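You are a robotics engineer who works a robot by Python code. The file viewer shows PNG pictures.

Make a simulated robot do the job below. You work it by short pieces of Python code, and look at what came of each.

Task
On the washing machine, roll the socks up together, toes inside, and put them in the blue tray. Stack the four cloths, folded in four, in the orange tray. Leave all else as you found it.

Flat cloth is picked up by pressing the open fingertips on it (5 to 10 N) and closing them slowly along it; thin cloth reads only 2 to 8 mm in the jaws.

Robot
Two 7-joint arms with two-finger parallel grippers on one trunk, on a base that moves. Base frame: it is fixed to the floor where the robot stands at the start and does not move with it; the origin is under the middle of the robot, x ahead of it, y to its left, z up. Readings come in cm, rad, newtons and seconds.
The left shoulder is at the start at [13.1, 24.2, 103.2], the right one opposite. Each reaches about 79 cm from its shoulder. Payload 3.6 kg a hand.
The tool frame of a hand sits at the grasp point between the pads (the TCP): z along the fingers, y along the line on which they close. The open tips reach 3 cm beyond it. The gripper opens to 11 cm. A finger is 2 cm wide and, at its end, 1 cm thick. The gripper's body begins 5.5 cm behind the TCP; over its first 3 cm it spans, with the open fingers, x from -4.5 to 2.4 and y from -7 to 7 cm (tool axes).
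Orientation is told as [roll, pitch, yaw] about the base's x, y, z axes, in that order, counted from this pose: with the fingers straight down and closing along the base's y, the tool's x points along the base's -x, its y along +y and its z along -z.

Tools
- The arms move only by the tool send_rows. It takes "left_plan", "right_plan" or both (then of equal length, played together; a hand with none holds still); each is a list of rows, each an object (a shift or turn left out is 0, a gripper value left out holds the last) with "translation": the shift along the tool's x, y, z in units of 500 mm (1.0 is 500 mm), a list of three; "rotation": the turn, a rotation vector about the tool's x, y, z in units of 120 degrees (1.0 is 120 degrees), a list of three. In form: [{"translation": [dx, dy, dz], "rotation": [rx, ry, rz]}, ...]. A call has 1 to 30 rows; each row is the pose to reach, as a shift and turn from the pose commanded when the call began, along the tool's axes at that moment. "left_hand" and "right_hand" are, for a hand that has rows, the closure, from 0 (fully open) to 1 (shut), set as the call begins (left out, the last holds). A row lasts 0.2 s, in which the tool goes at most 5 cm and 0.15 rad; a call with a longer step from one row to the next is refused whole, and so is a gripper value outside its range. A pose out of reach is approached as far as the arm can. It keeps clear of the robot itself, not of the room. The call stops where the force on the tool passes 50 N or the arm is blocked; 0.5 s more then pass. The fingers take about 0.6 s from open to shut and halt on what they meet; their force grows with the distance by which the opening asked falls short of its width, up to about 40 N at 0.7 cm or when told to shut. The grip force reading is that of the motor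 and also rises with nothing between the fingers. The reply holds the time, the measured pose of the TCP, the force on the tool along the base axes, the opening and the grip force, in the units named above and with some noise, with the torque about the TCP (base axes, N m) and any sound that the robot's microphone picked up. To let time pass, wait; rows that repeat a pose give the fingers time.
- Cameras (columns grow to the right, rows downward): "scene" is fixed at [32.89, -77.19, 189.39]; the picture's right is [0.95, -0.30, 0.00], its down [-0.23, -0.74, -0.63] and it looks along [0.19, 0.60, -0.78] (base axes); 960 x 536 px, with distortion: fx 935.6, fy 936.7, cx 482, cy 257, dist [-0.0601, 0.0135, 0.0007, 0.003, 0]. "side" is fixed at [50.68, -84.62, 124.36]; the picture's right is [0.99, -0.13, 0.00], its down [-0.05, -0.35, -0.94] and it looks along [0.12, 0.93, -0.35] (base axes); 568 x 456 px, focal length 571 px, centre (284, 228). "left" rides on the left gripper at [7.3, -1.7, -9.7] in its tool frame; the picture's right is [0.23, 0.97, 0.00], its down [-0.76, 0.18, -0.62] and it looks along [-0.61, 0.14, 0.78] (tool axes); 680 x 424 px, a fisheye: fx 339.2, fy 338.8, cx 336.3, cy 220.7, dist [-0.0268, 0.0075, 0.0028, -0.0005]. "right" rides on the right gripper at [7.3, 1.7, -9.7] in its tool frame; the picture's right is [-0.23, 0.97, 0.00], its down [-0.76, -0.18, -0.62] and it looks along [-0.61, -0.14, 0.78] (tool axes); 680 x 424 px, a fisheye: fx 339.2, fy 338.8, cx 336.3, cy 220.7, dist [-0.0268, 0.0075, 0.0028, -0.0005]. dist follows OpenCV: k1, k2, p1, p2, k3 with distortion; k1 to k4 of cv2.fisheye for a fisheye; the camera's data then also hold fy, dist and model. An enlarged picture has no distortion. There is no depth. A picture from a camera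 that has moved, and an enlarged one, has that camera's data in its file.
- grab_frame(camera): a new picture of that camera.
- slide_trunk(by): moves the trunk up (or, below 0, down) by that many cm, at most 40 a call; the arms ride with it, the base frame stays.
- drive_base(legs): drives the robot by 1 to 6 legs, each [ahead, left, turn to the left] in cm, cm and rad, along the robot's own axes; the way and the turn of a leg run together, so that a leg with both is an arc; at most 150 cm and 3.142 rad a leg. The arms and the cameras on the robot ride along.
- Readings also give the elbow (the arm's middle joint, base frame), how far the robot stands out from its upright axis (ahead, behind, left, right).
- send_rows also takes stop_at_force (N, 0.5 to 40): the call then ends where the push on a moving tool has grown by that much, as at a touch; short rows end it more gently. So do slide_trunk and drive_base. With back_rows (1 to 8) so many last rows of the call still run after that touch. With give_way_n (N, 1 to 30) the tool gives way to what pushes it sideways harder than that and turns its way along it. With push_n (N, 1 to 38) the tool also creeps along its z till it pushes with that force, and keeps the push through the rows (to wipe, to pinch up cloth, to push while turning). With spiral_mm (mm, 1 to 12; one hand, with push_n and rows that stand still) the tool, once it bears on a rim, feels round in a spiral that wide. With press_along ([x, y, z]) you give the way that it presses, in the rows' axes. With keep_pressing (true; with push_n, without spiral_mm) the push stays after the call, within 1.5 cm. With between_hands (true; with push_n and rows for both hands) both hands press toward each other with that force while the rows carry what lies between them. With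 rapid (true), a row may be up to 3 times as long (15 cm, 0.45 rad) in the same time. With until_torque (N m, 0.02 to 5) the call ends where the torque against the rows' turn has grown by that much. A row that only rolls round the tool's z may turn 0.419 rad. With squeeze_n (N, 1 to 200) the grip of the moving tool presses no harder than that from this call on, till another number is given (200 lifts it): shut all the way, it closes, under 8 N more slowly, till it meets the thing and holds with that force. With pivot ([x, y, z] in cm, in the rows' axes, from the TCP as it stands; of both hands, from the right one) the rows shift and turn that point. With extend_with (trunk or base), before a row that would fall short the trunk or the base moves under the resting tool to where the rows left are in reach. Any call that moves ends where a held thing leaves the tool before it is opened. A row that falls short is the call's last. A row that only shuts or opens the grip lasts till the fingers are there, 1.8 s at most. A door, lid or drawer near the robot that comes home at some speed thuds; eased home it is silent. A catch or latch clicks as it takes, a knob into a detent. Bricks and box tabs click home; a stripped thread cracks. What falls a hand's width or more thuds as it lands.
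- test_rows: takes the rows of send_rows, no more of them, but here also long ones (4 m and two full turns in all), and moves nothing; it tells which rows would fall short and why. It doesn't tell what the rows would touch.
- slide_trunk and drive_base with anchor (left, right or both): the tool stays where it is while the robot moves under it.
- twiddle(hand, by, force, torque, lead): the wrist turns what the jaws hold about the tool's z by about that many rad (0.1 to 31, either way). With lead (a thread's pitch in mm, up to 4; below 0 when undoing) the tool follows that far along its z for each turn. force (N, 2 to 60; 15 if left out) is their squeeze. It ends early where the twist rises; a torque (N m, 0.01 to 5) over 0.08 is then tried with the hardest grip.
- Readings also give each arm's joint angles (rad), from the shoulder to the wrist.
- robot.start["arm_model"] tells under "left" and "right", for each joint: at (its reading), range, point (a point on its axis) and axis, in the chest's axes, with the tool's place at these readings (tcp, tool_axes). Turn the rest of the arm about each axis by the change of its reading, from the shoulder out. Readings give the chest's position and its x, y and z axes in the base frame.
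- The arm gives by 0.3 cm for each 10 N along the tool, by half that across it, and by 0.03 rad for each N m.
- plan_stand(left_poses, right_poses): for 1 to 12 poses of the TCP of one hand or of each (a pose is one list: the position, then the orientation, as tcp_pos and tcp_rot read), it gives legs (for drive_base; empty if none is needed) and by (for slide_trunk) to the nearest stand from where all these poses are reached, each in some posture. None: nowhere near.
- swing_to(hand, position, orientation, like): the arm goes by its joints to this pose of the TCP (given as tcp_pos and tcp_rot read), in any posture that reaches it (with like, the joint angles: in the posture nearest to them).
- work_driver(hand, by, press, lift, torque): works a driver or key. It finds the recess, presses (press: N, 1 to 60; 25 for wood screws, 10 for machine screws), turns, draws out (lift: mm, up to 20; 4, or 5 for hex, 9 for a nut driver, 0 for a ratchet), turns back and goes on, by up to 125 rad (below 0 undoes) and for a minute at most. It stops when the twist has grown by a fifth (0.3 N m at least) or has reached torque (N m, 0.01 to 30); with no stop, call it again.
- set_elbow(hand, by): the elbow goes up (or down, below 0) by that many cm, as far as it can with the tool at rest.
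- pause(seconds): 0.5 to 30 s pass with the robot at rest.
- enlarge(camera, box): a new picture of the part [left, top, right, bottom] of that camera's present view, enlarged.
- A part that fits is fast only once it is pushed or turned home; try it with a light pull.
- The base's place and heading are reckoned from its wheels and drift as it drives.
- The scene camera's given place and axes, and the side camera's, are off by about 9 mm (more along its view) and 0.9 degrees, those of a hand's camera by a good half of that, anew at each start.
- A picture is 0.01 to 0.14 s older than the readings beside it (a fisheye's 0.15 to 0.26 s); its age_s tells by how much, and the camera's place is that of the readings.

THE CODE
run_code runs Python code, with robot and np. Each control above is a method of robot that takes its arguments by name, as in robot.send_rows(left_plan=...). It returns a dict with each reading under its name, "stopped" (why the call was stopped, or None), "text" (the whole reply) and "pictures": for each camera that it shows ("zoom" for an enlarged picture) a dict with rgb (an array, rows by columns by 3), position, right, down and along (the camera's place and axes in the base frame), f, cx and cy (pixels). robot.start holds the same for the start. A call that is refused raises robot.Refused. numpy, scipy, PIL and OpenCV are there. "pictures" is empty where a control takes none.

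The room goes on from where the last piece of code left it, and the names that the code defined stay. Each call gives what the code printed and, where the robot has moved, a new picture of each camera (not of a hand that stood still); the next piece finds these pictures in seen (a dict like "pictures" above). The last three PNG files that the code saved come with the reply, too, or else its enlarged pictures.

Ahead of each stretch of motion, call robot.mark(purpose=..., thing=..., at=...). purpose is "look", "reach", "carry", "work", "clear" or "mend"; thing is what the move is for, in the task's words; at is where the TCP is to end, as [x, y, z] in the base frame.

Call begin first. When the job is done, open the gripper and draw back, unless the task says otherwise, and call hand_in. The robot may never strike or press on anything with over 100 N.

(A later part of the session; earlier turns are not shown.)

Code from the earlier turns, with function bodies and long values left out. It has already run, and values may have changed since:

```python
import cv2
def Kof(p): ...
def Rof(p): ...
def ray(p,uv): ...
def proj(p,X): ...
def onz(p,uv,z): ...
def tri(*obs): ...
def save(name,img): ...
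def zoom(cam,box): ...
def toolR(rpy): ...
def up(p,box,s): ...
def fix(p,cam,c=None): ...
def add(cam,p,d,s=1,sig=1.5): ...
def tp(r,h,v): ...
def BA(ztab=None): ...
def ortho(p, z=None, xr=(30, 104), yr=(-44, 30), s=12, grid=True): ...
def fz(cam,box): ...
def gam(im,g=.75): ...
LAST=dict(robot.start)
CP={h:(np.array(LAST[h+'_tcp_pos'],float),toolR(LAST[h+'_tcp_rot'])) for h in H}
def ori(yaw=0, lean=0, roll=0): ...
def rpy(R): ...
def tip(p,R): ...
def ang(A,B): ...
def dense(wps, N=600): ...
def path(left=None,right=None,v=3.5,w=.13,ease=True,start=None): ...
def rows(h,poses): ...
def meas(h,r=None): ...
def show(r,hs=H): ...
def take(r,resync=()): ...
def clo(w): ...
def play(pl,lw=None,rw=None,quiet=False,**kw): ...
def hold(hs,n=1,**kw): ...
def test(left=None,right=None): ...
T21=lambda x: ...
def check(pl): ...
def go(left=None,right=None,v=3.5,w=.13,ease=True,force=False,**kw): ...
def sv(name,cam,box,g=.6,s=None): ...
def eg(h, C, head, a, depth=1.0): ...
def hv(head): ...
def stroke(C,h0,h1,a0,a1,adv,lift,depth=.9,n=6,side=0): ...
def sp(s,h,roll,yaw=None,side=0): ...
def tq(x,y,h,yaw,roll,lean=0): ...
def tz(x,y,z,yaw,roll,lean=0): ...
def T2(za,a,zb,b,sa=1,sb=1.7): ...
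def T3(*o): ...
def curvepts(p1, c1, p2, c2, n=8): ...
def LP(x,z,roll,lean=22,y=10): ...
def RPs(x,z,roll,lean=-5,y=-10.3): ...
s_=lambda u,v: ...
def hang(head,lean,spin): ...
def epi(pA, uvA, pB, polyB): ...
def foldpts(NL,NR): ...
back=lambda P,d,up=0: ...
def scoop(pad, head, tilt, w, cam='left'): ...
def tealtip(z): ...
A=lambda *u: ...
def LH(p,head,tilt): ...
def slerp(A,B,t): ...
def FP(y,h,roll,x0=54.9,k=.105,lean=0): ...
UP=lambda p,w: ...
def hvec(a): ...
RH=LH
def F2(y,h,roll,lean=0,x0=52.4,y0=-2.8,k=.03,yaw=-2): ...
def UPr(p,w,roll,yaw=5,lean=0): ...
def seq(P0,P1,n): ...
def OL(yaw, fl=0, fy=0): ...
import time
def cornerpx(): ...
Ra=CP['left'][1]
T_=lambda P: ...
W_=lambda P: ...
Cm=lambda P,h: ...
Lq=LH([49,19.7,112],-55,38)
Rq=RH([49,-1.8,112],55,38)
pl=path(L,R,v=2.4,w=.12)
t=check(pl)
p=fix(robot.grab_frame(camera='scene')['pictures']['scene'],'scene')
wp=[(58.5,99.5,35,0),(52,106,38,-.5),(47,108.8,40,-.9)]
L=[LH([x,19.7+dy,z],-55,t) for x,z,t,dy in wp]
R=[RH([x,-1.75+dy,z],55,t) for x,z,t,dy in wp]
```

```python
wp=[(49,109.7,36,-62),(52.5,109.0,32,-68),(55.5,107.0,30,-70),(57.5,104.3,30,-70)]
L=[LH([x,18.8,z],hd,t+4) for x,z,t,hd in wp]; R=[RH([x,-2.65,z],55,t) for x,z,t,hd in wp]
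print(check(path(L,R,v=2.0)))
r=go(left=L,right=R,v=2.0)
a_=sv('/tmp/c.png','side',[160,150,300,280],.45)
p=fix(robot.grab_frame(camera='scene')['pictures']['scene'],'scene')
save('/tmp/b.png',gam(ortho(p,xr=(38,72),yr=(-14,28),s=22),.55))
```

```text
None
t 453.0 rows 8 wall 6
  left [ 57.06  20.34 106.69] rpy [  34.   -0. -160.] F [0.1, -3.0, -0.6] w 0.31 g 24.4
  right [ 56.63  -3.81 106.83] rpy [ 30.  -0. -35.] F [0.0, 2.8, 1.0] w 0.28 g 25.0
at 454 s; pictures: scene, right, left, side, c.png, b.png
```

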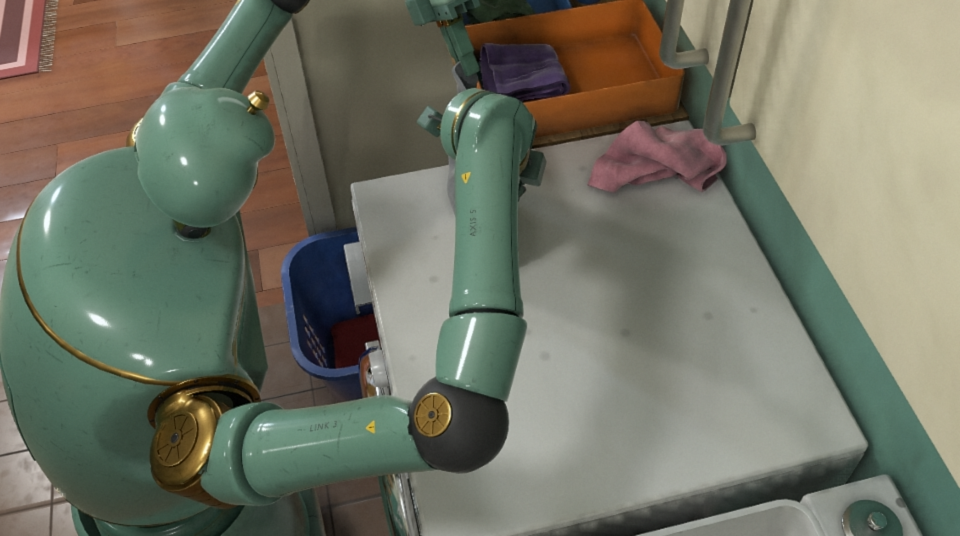

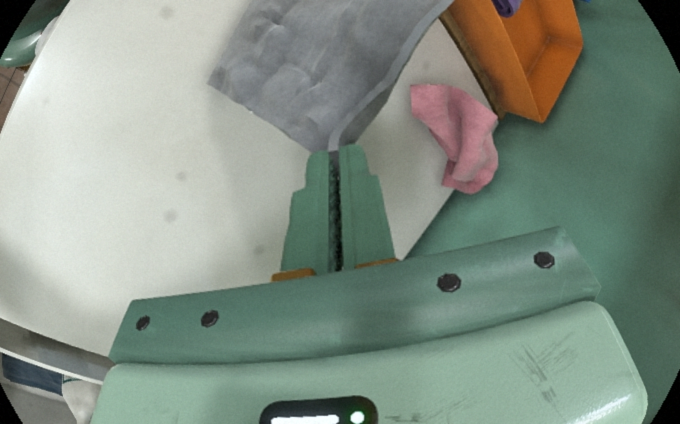

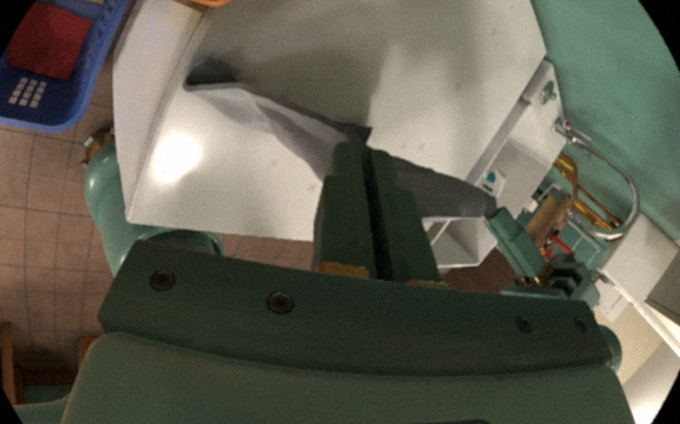

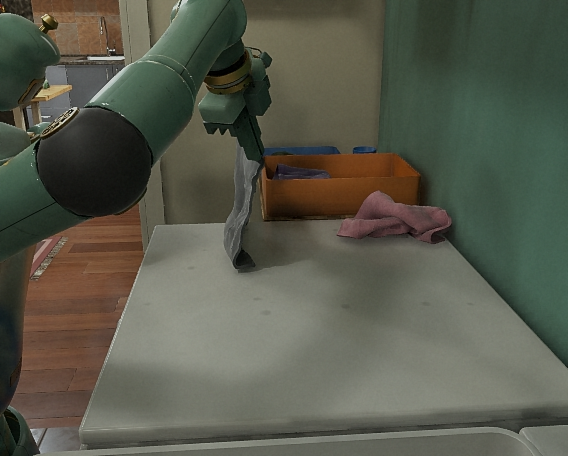

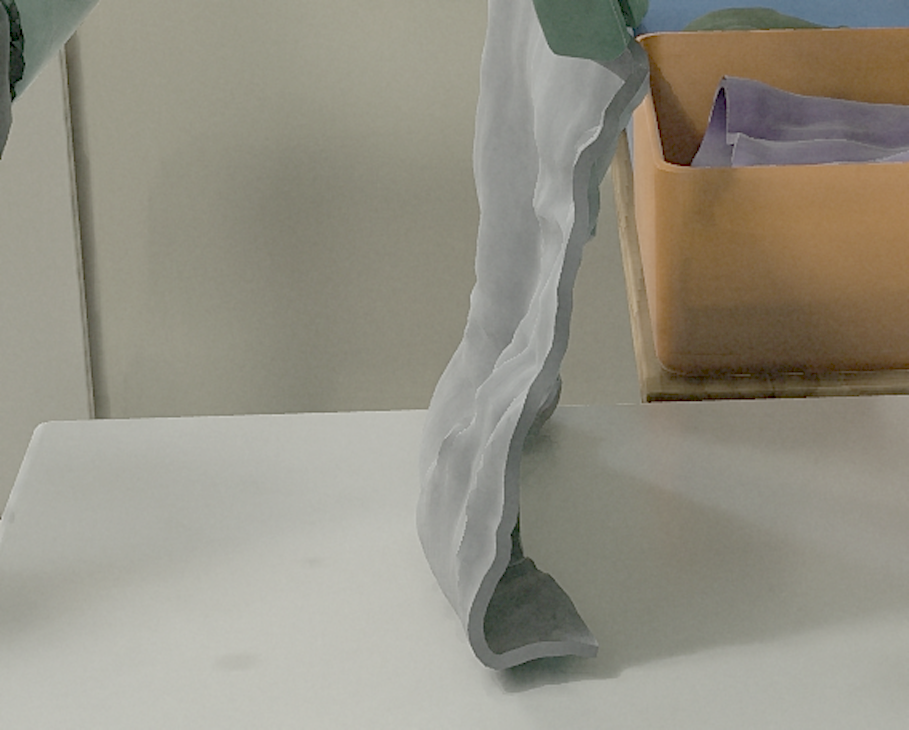

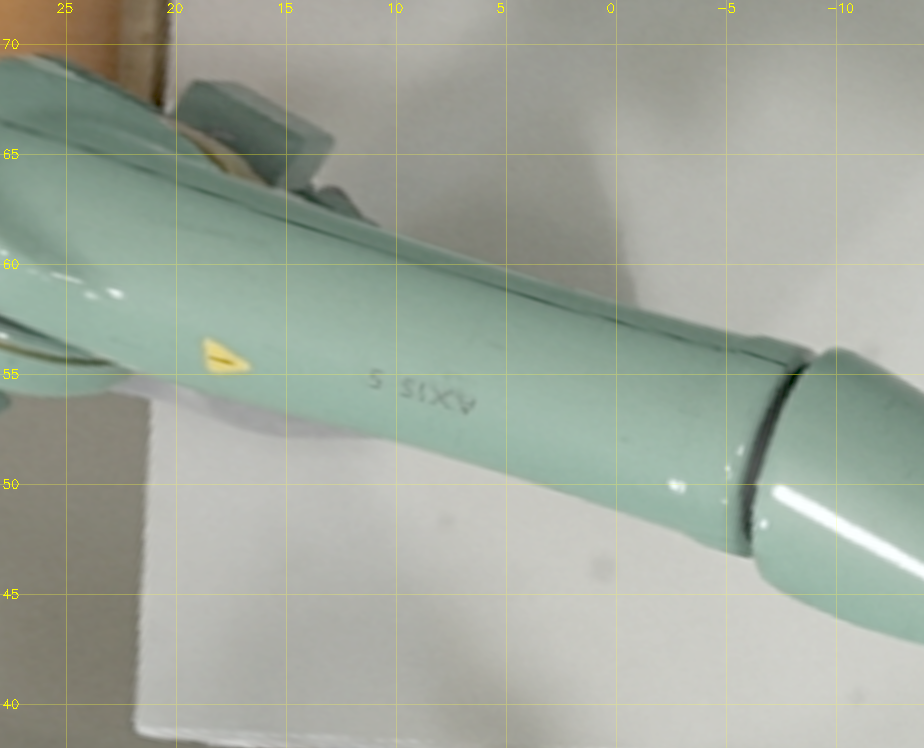

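```python
wp=[(52.5,106.8,31,-70),(47.5,108.0,33,-72),(45.8,108.5,34,-72),(46.6,109.3,34,-72),(47.2,110.1,34,-72)]
L=[LH([x,18.7,z],hd,t+6) for x,z,t,hd in wp]; R=[RH([x,-2.55,z],60,t) for x,z,t,hd in wp]
print(check(path(L,R,v=2.0)))
robot.mark(purpose='mend',thing='gray cloth',at=L[-1][0].round(1).tolist())
pl1=path(L[:3],R[:3],v=2.0)
pl={h:pl1[h]+[X[3],X[4]] for h,X in (('left',L),('right',R))}
r=play(pl)
ims=[]
for i in range(6):
    q=robot.grab_frame(camera='side'); ims.append(q['pictures']['side']['rgb'][110:290,165:245]); print(q['taken'],end=' ')
save('/tmp/a.png',gam(cv2.resize(np.hstack(ims),None,fx=2.2,fy=2.2,interpolation=cv2.INTER_CUBIC),.55))
```

```text
left hand would fall short: row 8, 9 (row 8: joint 5 at its end (1 is at the shoulder); short by 0.7 cm and 0.017 rad; another posture of the arm reaches the last pose; with extend_with the robot looks for a place from which the rows are in reach)
  resync left [-0.25  0.14 -1.  ] 0.014
t 456.1 rows 10 wall 7
  left [ 46.35  20.67 111.4 ] rpy [  41.   -0. -162.] F [0.2, -3.5, -0.8] w 0.31 g 25.1
  right [ 46.34  -3.95 112.55] rpy [ 34.  -0. -30.] F [-0.1, 3.3, 0.8] w 0.28 g 24.7
at 457 s; pictures: scene, right, left, side, a.png
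```

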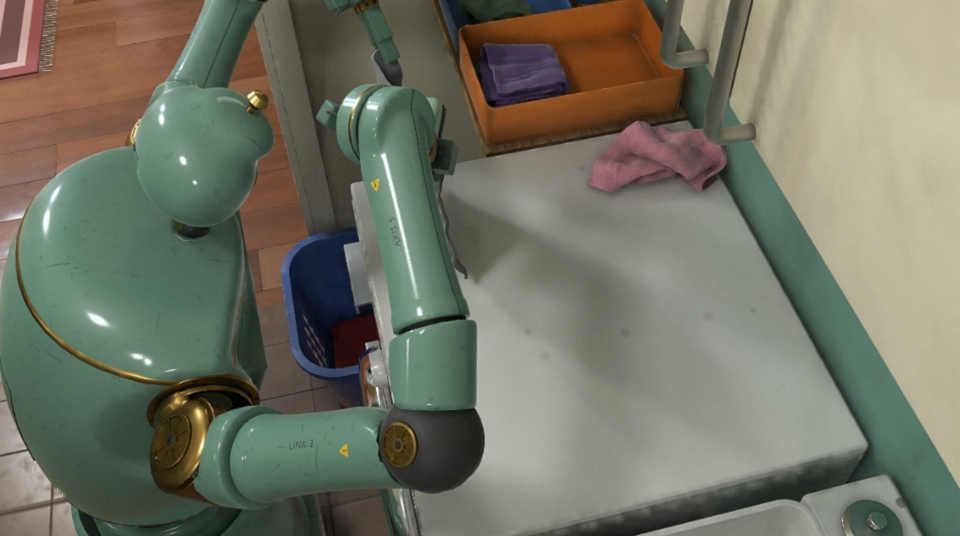

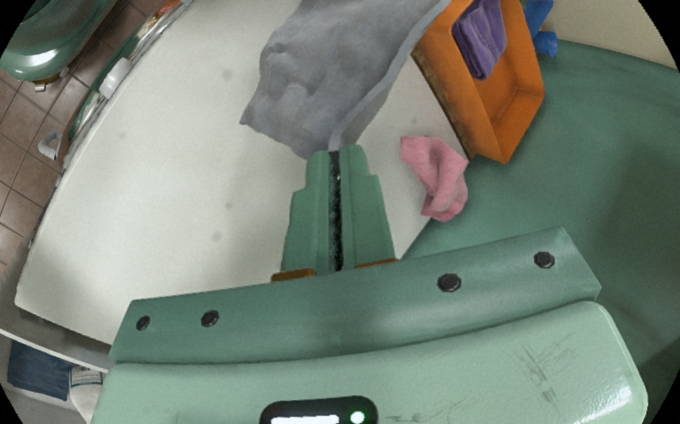

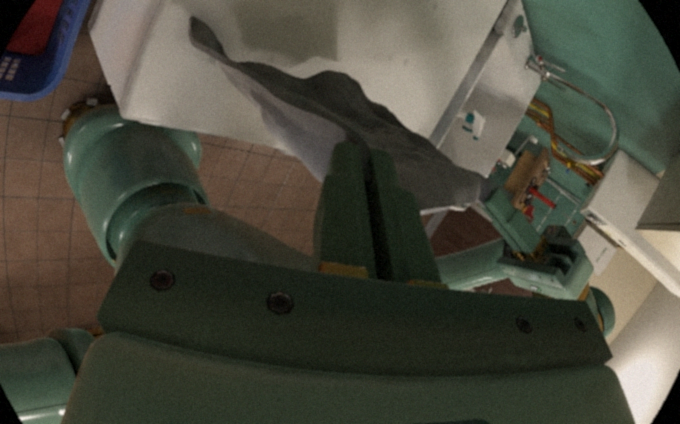

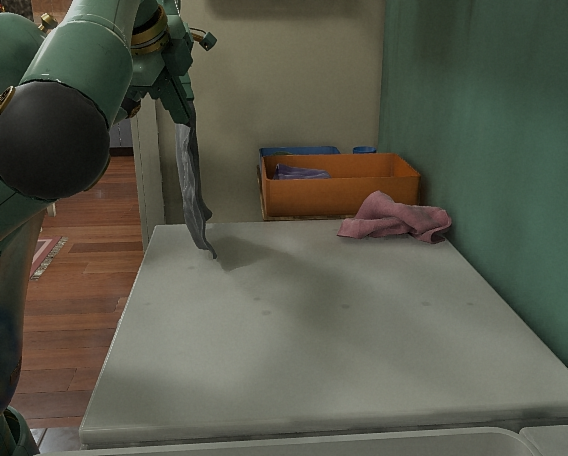

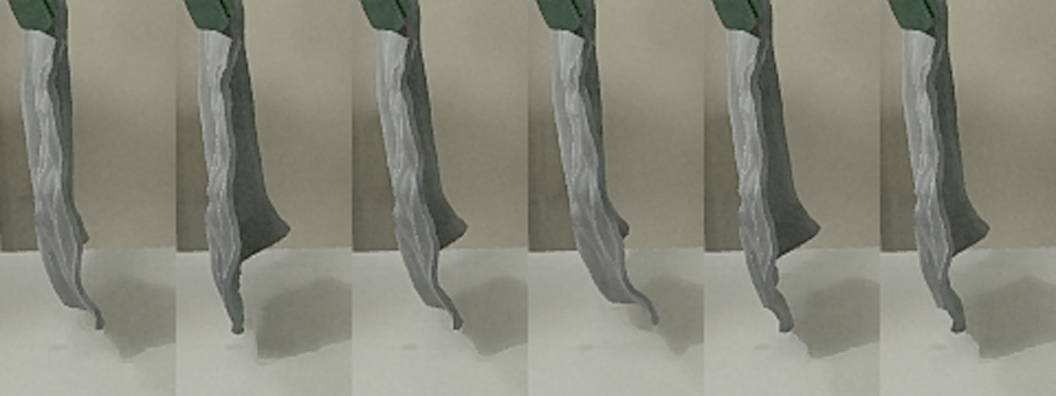

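```python
r=robot.pause(seconds=4); take(r)
ims=[]
for i in range(6):
    q=robot.grab_frame(camera='side'); ims.append(q['pictures']['side']['rgb'][110:290,165:245])
save('/tmp/a.png',gam(cv2.resize(np.hstack(ims),None,fx=2.2,fy=2.2,interpolation=cv2.INTER_CUBIC),.55))
a_=sv('/tmp/c.png','side',[160,185,260,280],.45)
l_=sv('/tmp/b.png','left',[170,0,450,200],.45,1.3)
print(LAST['left_joint angles'],LAST['right_joint angles'])
```

```text
[2.358, 1.063, -1.063, 1.901, 2.859, -1.901, -1.07] [2.569, 0.565, -1.239, 1.838, -1.639, 1.754, -1.676]
at 464 s; pictures: scene, side, a.png, c.png, b.png
```

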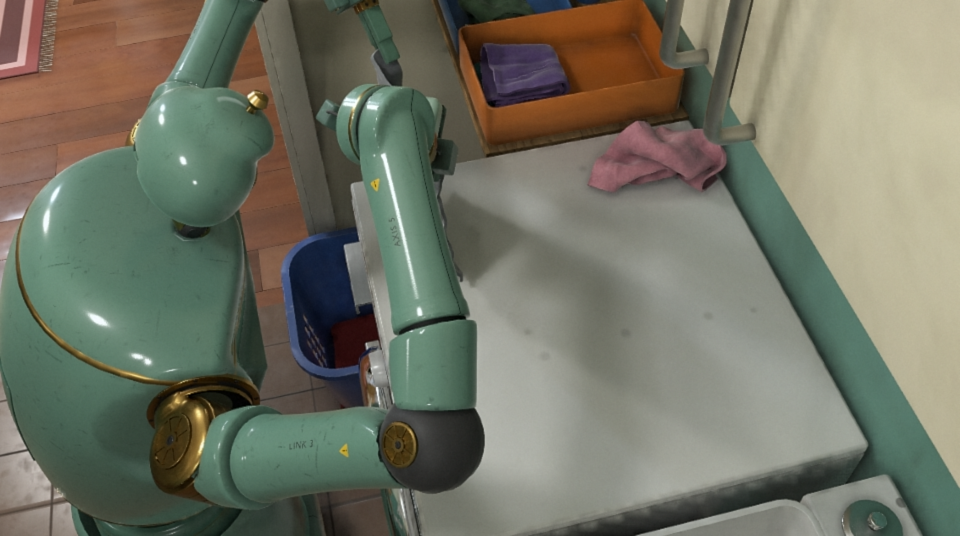

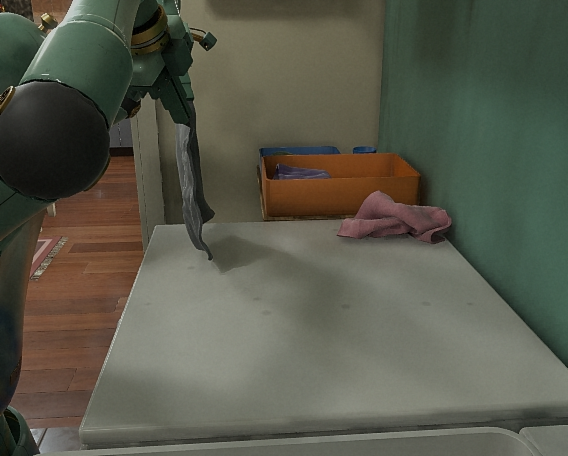

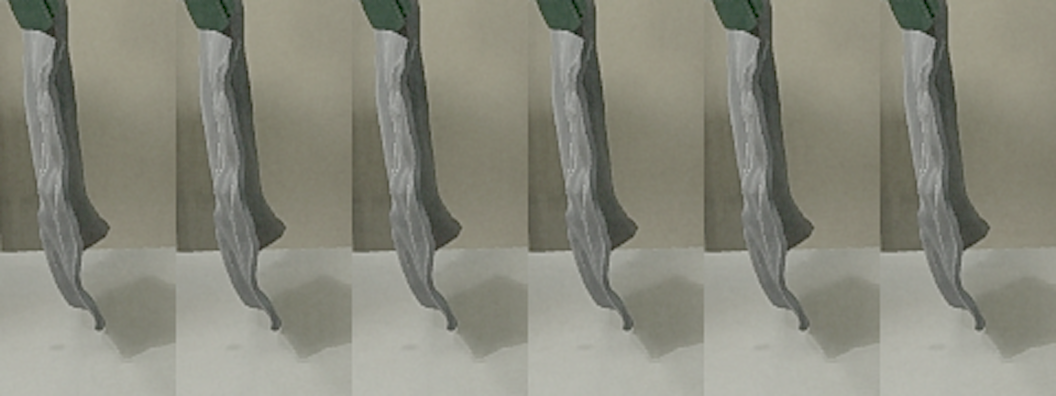

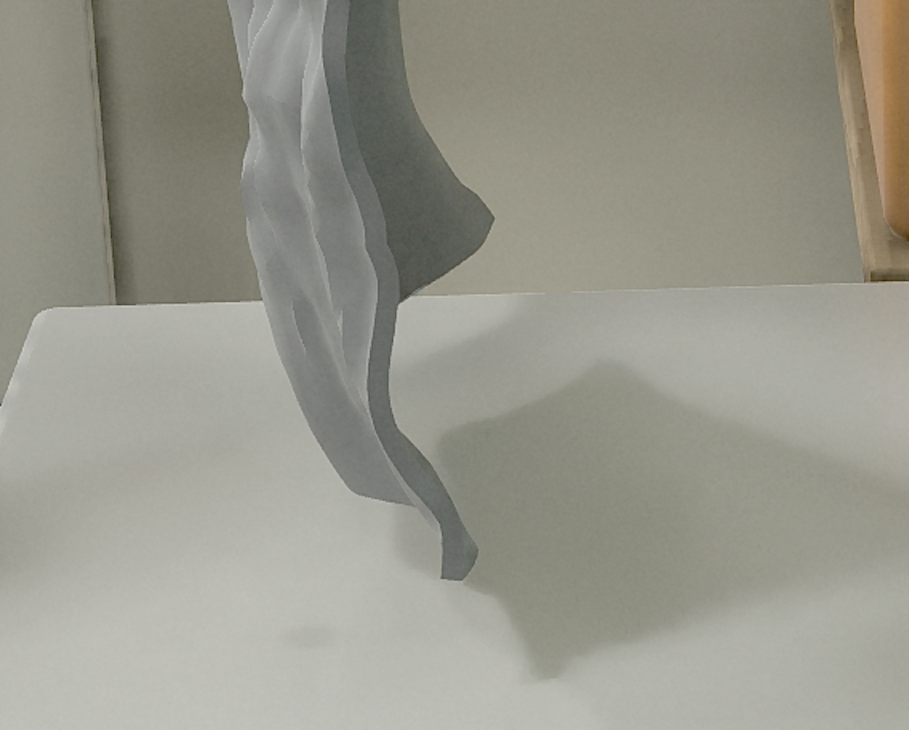

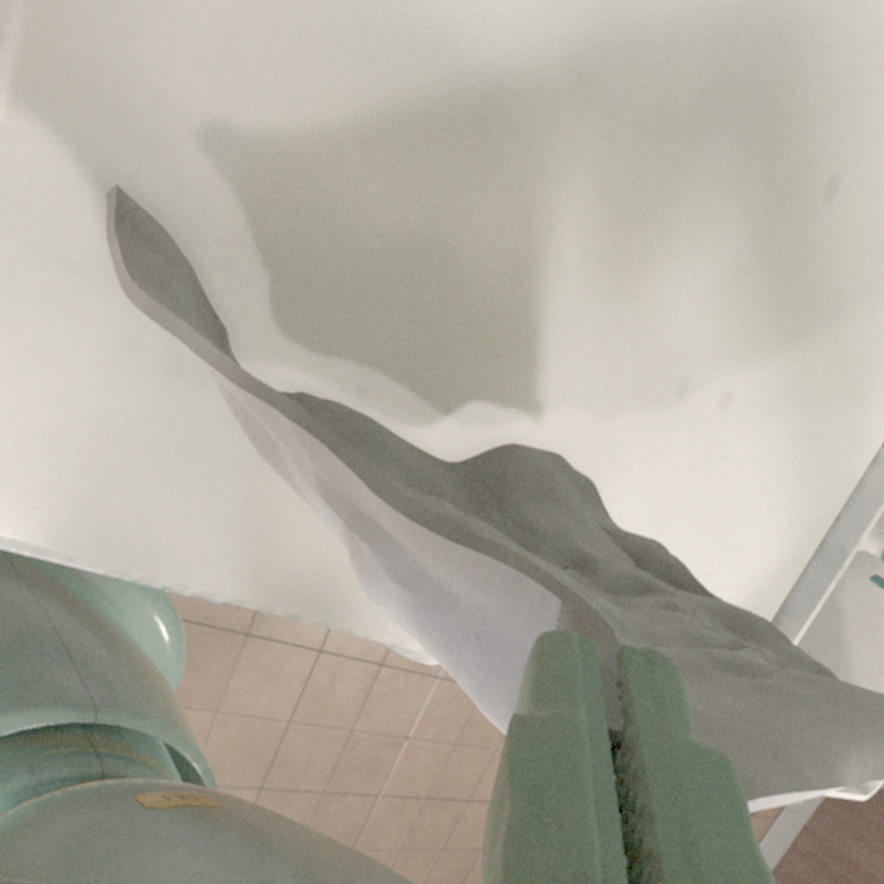

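```python
def simchain(rowsxz,x0,z0,curl=1.0,lg=2.5,mu=.35,wn=16,drag=.3,T=None,Ln=23.8,N=20,dt=.002,rest=None):
    h=Ln/N; g=981; B=lg**3*g
    k0=np.zeros(N-1); s=(np.arange(1,N))*h; k0[s>Ln-5.5]=curl; k0=k0/max(1,(k0>0).sum())
    X=np.c_[np.full(N+1,x0),z0-np.arange(N+1)*h] if rest is None else rest+[x0,z0]; V=np.zeros_like(X)
    w=np.ones(N+1); w[0]=0; w[-1]=2
    pts=np.array([(x0,z0)]+list(rowsxz)); tt=np.arange(len(pts))*.2
    T=T or tt[-1]+.8; top=np.array([x0,z0],float); tv=np.zeros(2); out=[]
    for it in range(int(T/dt)):
        t=it*dt; aim=np.array([np.interp(t,tt,pts[:,0]),np.interp(t,tt,pts[:,1])])
        tv+=dt*(wn*wn*(aim-top)-2*wn*tv); top=top+dt*tv
        e=np.diff(X,axis=0); th=np.unwrap(np.arctan2(e[:,0],-e[:,1])); n=np.c_[np.cos(th),np.sin(th)]
        om=(np.diff(V,axis=0)*n).sum(1)/h
        M=B/h*(np.diff(th)-k0+.004*np.diff(om)); tq=np.r_[M,0]-np.r_[0,M]
        F=np.zeros_like(X); f=n*(tq/h)[:,None]; F[1:]+=f; F[:-1]-=f
        V+=dt*(F*w[:,None]/h+[0,-g]-drag*V); Y=X+dt*V; Y[0]=top; pen=np.zeros(N+1)
        for j in range(3):
            e=np.diff(Y,axis=0); l=np.linalg.norm(e,axis=1); u=e/l[:,None]
            Am=np.diag(w[:-1]+w[1:]); o=-w[1:-1]*(u[:-1]*u[1:]).sum(1); Am+=np.diag(o,1)+np.diag(o,-1)
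            lam=np.linalg.solve(Am,l-h); d=u*lam[:,None]; Y[:-1]+=d*w[:-1,None]; Y[1:]-=d*w[1:,None]
            p=np.maximum(0,85.1-Y[:,1]); Y[:,1]+=p; dx=Y[:,0]-X[:,0]; Y[:,0]-=np.sign(dx)*np.minimum(abs(dx),mu*p)
        V=(Y-X)/dt; X=Y
        if it%25==0: out.append(X.copy())
    return out
def endang(X): e=X[-1]-X[-2]; return np.degrees(np.arctan2(e[0],-e[1]))
REST={}
for c in (.6,1.0,1.5):
    X=simchain([],0,200,curl=c,drag=12,T=1.5)[-1]; REST[c]=X-X[0]; print(c,endang(X).round(),(X[-1]-X[0]).round(1))
def trial(rw,x0,z0,**kw):
    res=[]
    for c in REST:
        for wn in (11,20):
            o=simchain(rw,x0,z0,curl=c,rest=REST[c],wn=wn,**kw); X=o[-1]
            res.append(('T' if X[-1,0]>X[-2,0] else 'ok')+'%.0f'%X[-6:,0].min())
    return res
t0=time.time()
print(trial([(51,108.8),(55,105.8),(58.2,102),(61,98),(63,94.5),(63.7,93.2)],47.2,110),time.time()-t0)
print(trial([(56,108.5),(61,101),(63.5,94.5),(63.7,93.2)],47.2,110))
print(trial([(55,107.5),(60,100),(63,94.5),(63.7,93.2)],47.2,110))
print(trial([(58,106.5),(63,97),(63.7,93.2)],47.2,110))
```

```text
0.6 18.0 [  0.6 -23.7]
1.0 31.0 [  0.9 -23.6]
1.5 47.0 [  1.3 -23.2]
['ok50', 'ok49', 'ok49', 'ok50', 'T53', 'T53'] 0.8539102077484131
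['ok53', 'ok54', 'ok52', 'ok54', 'ok52', 'ok53']
['ok50', 'ok51', 'ok49', 'ok50', 'ok49', 'ok50']
['ok51', 'ok52', 'ok51', 'ok52', 'ok51', 'ok52']
at 464 s; pictures: none, as the robot has not moved
```

```python
RS={}
for lg in (2.0,3.2):
    for c in (.8,1.4,2.0):
        X=simchain([],0,200,curl=c,drag=12,T=1.5,lg=lg,dt=.001)[-1]; RS[lg,c]=X-X[0]; print(lg,c,endang(X).round(),(X[-1]-X[0]).round(1))
def trial2(rw,x0,z0):
    res=[]
    for (lg,c),rs in RS.items():
        s=''
        for wn,mu,dz in ((11,.25,0),(20,.5,0),(14,.35,1.3),(14,.35,-.5)):
            X=simchain([(x,z+dz) for x,z in rw],x0,z0+dz,curl=c,rest=rs,wn=wn,mu=mu,lg=lg,dt=.001)[-1]
            s+=('T' if X[-1,0]>X[-2,0] else '+')+'%.0f '%X[-6:,0].min()
        res.append(s)
    print(rw,'\n  ',' | '.join(res))
trial2([(48,109.6),(50,109.5),(52,109.1),(54,108.2),(55.5,107),(56.7,105.5),(57.5,104.3)],47,109.6)
trial2([(51,108.8),(55,105.8),(58.2,102),(61,98),(63,94.5),(63.7,93.2)],47.2,110)
trial2([(55,107.5),(60,100),(63,94.5),(63.7,93.2)],47.2,110)
trial2([(56,108),(61,100),(63.5,94.5),(64,93.2)],47.2,110)
trial2([(57,107.5),(62,99),(64,93.2)],47.2,110)
```

```text
2.0 0.8 20.0 [  0.5 -23.7]
2.0 1.4 35.0 [  0.9 -23.5]
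2.0 2.0 50.0 [  1.3 -23.2]
3.2 0.8 30.0 [  1.  -23.5]
3.2 1.4 53.0 [  1.6 -23. ]
3.2 2.0 77.0 [  2.1 -22.3]
[(48, 109.6), (50, 109.5), (52, 109.1), (54, 108.2), (55.5, 107), (56.7, 105.5), (57.5, 104.3)] 
   T54 T52 T54 T51  | T53 T52 T54 T52  | T53 T53 T54 T53  | T55 T52 T54 T52  | T54 T53 T55 T53  | T54 T53 T55 T53 
[(51, 108.8), (55, 105.8), (58.2, 102), (61, 98), (63, 94.5), (63.7, 93.2)] 
   +50 +50 +52 +49  | T55 +50 T55 +49  | T55 +49 T56 T52  | +48 +50 +50 +47  | T55 +48 T56 T52  | T54 T54 T55 T54 
[(55, 107.5), (60, 100), (63, 94.5), (63.7, 93.2)] 
   +51 +50 +53 +49  | +50 +50 +52 +49  | T53 +50 +52 +49  | +49 +50 +51 +48  | T52 +50 +51 +48  | T53 +48 T55 T51 
[(56, 108), (61, 100), (63.5, 94.5), (64, 93.2)] 
   +52 +53 +55 +51  | +52 +52 +54 +51  | T55 +52 +54 +51  | +51 +51 +53 +51  | +49 +51 +52 +50  | T55 +51 T56 T53 
[(57, 107.5), (62, 99), (64, 93.2)] 
   +53 +53 +55 +52  | +53 +52 +55 +52  | +52 +52 +54 +52  | +51 +52 +53 +51  | +50 +51 +53 +51  | T54 +51 T56 +50
at 464 s; pictures: none, as the robot has not moved
```

```python
def score(rw,x0=47.2,z0=110):
    ok=0; xs=[]
    for (lg,c) in ((2.0,1.4),(2.0,2.0),(3.2,1.4),(3.2,2.0)):
        for wn,mu,dz in ((11,.25,0),(20,.5,0),(14,.35,1.3),(14,.35,-.7)):
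            X=simchain([(x,z+dz) for x,z in rw],x0,z0+dz,curl=c,rest=RS[lg,c],wn=wn,mu=mu,lg=lg,dt=.00125,T=.2*len(rw)+.45)[-1]
            good=X[-1,0]<X[-2,0]; ok+=good
            if good: xs.append(X[-1,0])
    return ok,np.round(np.percentile(xs,[0,50,100]),1) if xs else None
c_list=[[(57,107.5),(62,99),(63.5,94)],
[(57,106.5),(60.5,99),(63,94)],
[(56,106),(60,99),(63,94)],
[(44.5,110),(54,107.5),(59.5,99.5),(63,94)],
[(44.5,110),(45.5,110),(54.5,107),(59.5,99.5),(63,94)],
[(44,110),(44,110),(53,107),(58.5,100),(62.5,94)],
[(44,110),(47,110),(55,106),(59.5,99.5),(63,94)],
[(43,110),(52,108),(58,101),(62.5,94)],
[(43.5,110),(48,109.8),(53.5,106),(58,101),(62.5,94.5)]]
for rw in c_list: print(rw,score(rw))
```

```text
[(57, 107.5), (62, 99), (63.5, 94)] (np.int64(14), array([50. , 51.9, 54.9]))
[(57, 106.5), (60.5, 99), (63, 94)] (np.int64(12), array([48.9, 50.6, 53.7]))
[(56, 106), (60, 99), (63, 94)] (np.int64(12), array([47. , 49.7, 52. ]))
[(44.5, 110), (54, 107.5), (59.5, 99.5), (63, 94)] (np.int64(15), array([47.7, 49.2, 52.3]))
[(44.5, 110), (45.5, 110), (54.5, 107), (59.5, 99.5), (63, 94)] (np.int64(13), array([48.5, 50.3, 53.5]))
[(44, 110), (44, 110), (53, 107), (58.5, 100), (62.5, 94)] (np.int64(14), array([48. , 49.7, 53.4]))
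[(44, 110), (47, 110), (55, 106), (59.5, 99.5), (63, 94)] (np.int64(9), array([47.9, 50.4, 53.3]))
[(43, 110), (52, 108), (58, 101), (62.5, 94)] (np.int64(16), array([47. , 48.8, 51.8]))
[(43.5, 110), (48, 109.8), (53.5, 106), (58, 101), (62.5, 94.5)] (np.int64(5), array([46.7, 49.2, 49.7]))
at 464 s; pictures: none, as the robot has not moved
```

```python
for hd,t in ((-60,44),(-58,46),(-55,48)):
    wp=[(43.3,109.8),(52.3,107.8),(58.3,101),(62.5,94.3),(62.5,94.3)]
    Ls=[LH([x,18.6,z],hd,tt) for (x,z),tt in zip(wp,(t,t-1,t-5,t-9,t-9))]
    Rs=[RH([x,-2.45,z],58,tt) for (x,z),tt in zip(wp,(38,38,36,35,35))]
    pl={'left':Ls,'right':Rs}
    print(hd,t,check(pl),round(ang(Ls[0][1],CP['left'][1]),2),np.linalg.norm(np.diff([CP['left'][0]]+[a[0] for a in Ls],axis=0),axis=1).round(1))
```

```text
-60 44 None 0.22 [4.1 9.2 9.  7.8 0. ]
-58 46 None 0.27 [4.2 9.2 9.  7.8 0. ]
-55 48 None 0.33 [4.3 9.2 9.  7.8 0. ]
at 464 s; pictures: scene, side
```

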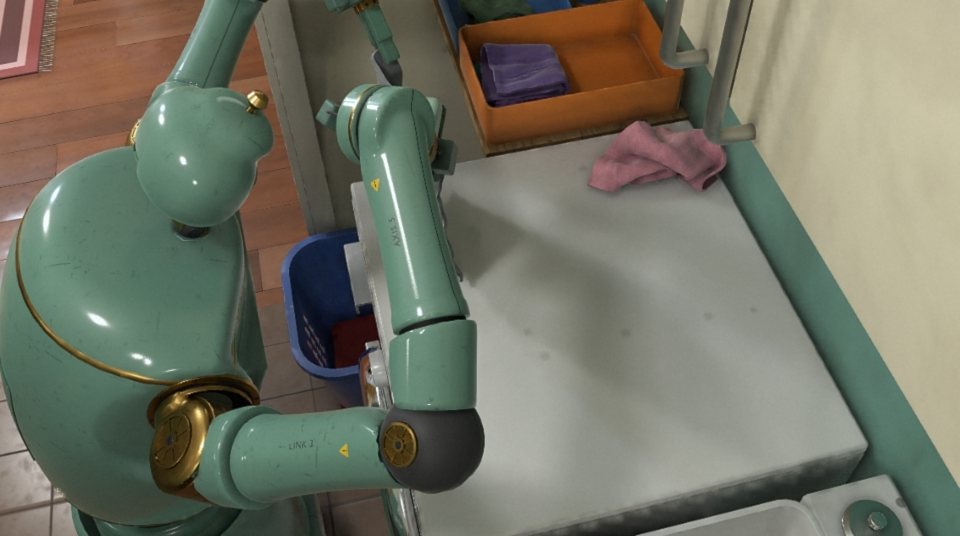

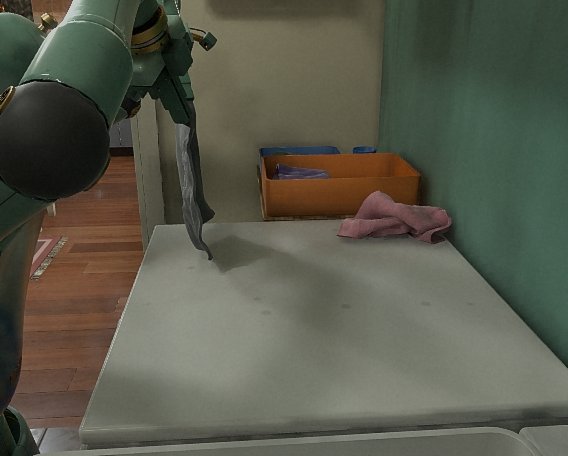

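```python
hd,t=-60,44
Ls=[LH([x,18.6,z],hd,tt) for (x,z),tt in zip(wp,(t,t-1,t-5,t-9,t-9))]
Rs=[RH([x,-2.45,z],58,tt) for (x,z),tt in zip(wp,(38,38,36,35,35))]
robot.mark(purpose='work',thing='gray cloth',at=Ls[-1][0].round(1).tolist())
r=play({'left':Ls,'right':Rs},rapid=True)
p=fix(robot.grab_frame(camera='scene')['pictures']['scene'],'scene')
save('/tmp/b.png',gam(ortho(p,xr=(38,72),yr=(-14,28),s=22),.55))
a_=sv('/tmp/c.png','side',[180,170,340,300],.45)
```

```text
t 465.1 rows 5 wall 4
  left [61.67 19.96 96.82] rpy [  36.    0. -150.] F [-0.3, -0.4, -0.7] w 0.28 g 24.6
  right [61.62 -3.94 96.64] rpy [ 35.  -0. -32.] F [0.1, -0.1, 1.2] w 0.25 g 24.0
at 465 s; pictures: scene, right, left, side, b.png, c.png
```

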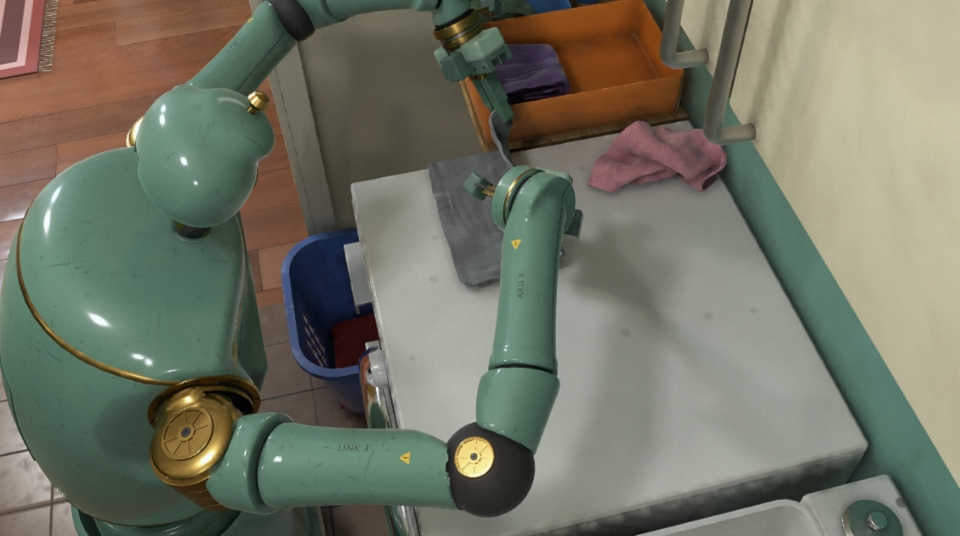

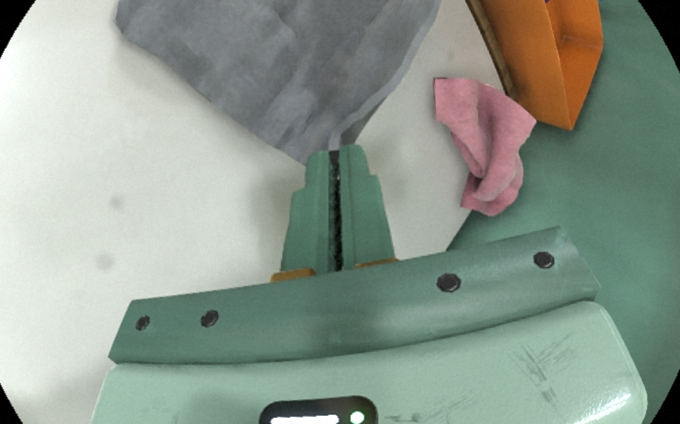

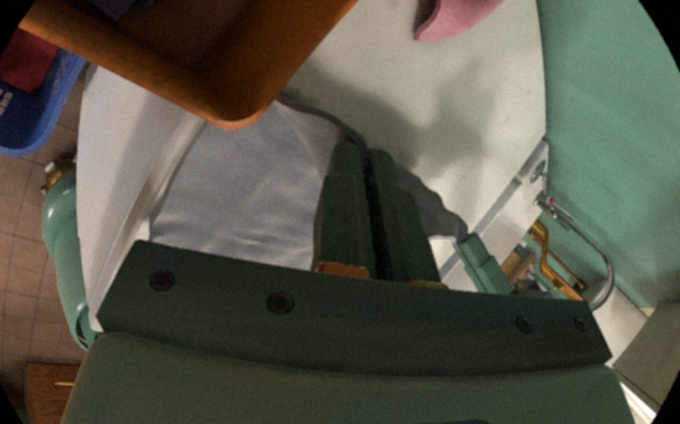

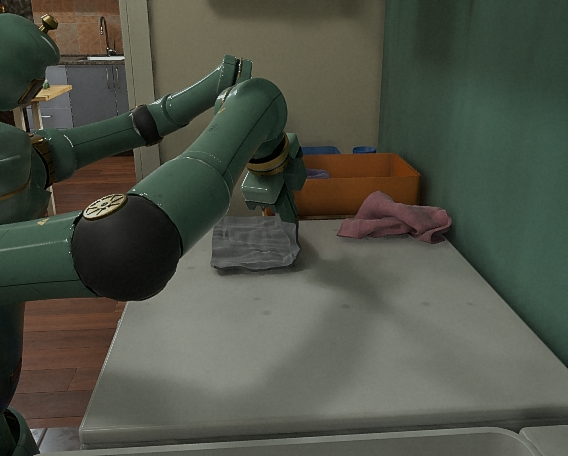

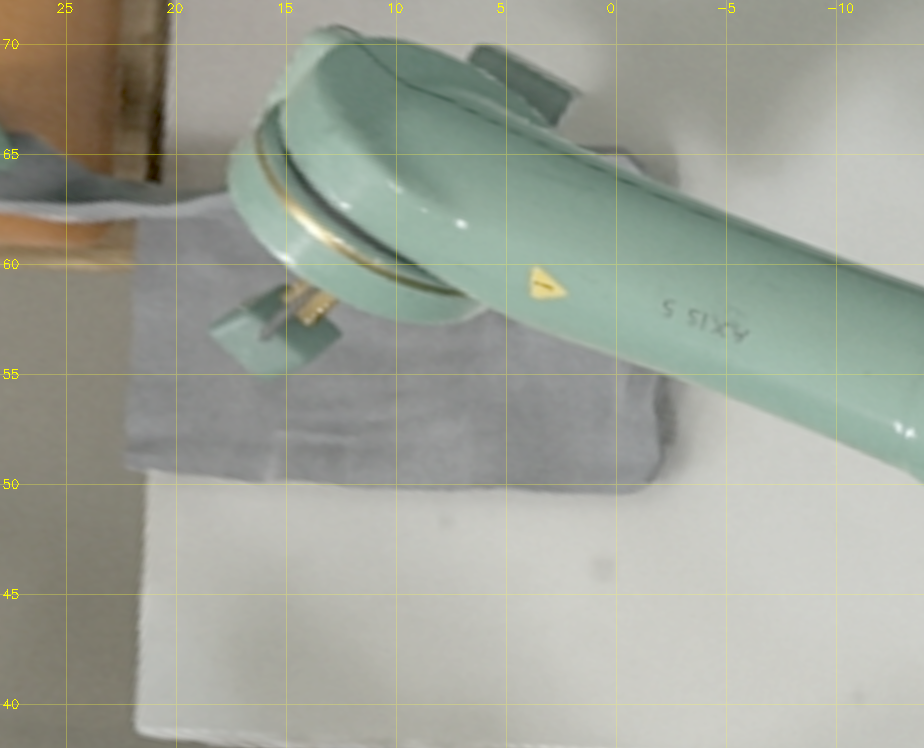

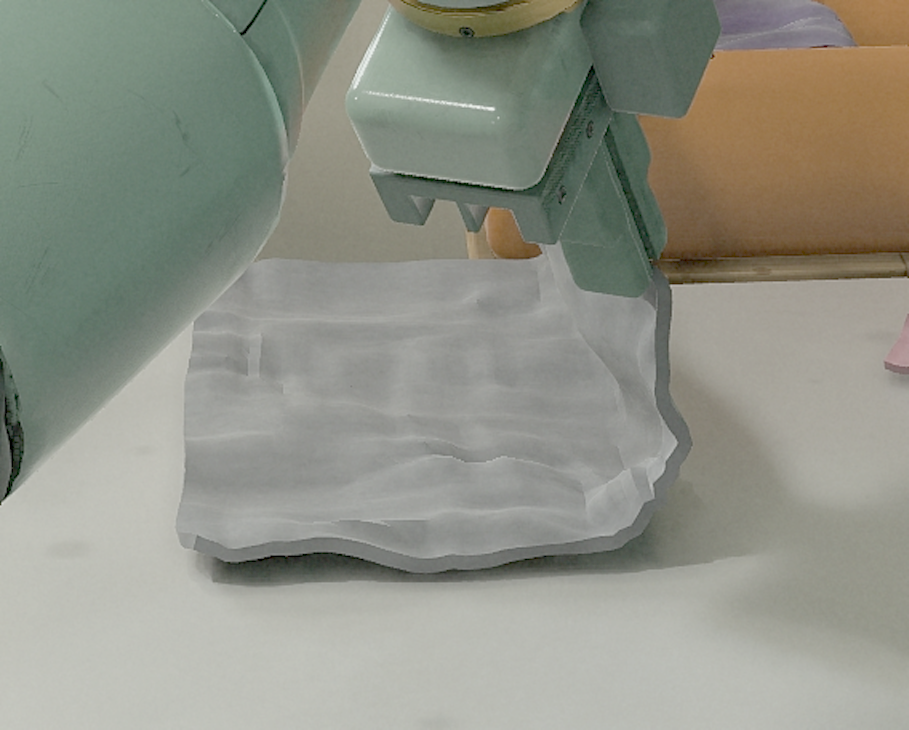

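```python
c_=sv('/tmp/a.png','scene',[440,255,500,300],.5)
NL=(50.6,21.8);NR=(49.4,-2.6)
fl,fr,a=foldpts(NL,NR)
L=[LH(fl(9.5,2.0,9.3),-56,38),LH(fl(5.2,1.5,6.5),-50,42),LH(fl(1.7,1.3,2.1),-44,46)]
R=[RH(fr(9.6,1.2,9.3),57,37),RH(fr(4.9,1.6,6.5),55,41),RH(fr(1.2,1.7,2.1),52,45)]
pl=path(L,R,v=2.2); t=check(pl); print(t,[round(float(np.linalg.norm(T_(a)-T_(b))),1) for a,b in zip(pl['left'],pl['right'])])
if not t:
    robot.mark(purpose='work',thing='gray cloth',at=L[-1][0].round(1).tolist())
    r=play(pl)
    p=fix(robot.grab_frame(camera='scene')['pictures']['scene'],'scene')
    save('/tmp/b.png',gam(ortho(p,xr=(38,72),yr=(-14,28),s=22),.55))
    a_=sv('/tmp/c.png','side',[180,190,310,300],.45)
```

```text
None [21.1, 21.2, 21.3, 21.3, 21.3, 21.4, 21.4, 21.4]
t 467.3 rows 8 wall 7
  left [50.69 21.66 89.06] rpy [  47.   -0. -133.] F [0.0, 0.1, 0.0] w 0.28 g 24.7
  right [49.29 -2.64 89.06] rpy [ 45.   0. -38.] F [0.7, -0.1, 1.3] w 0.25 g 24.6
at 467 s; pictures: scene, right, left, side, a.png, b.png, c.png
```

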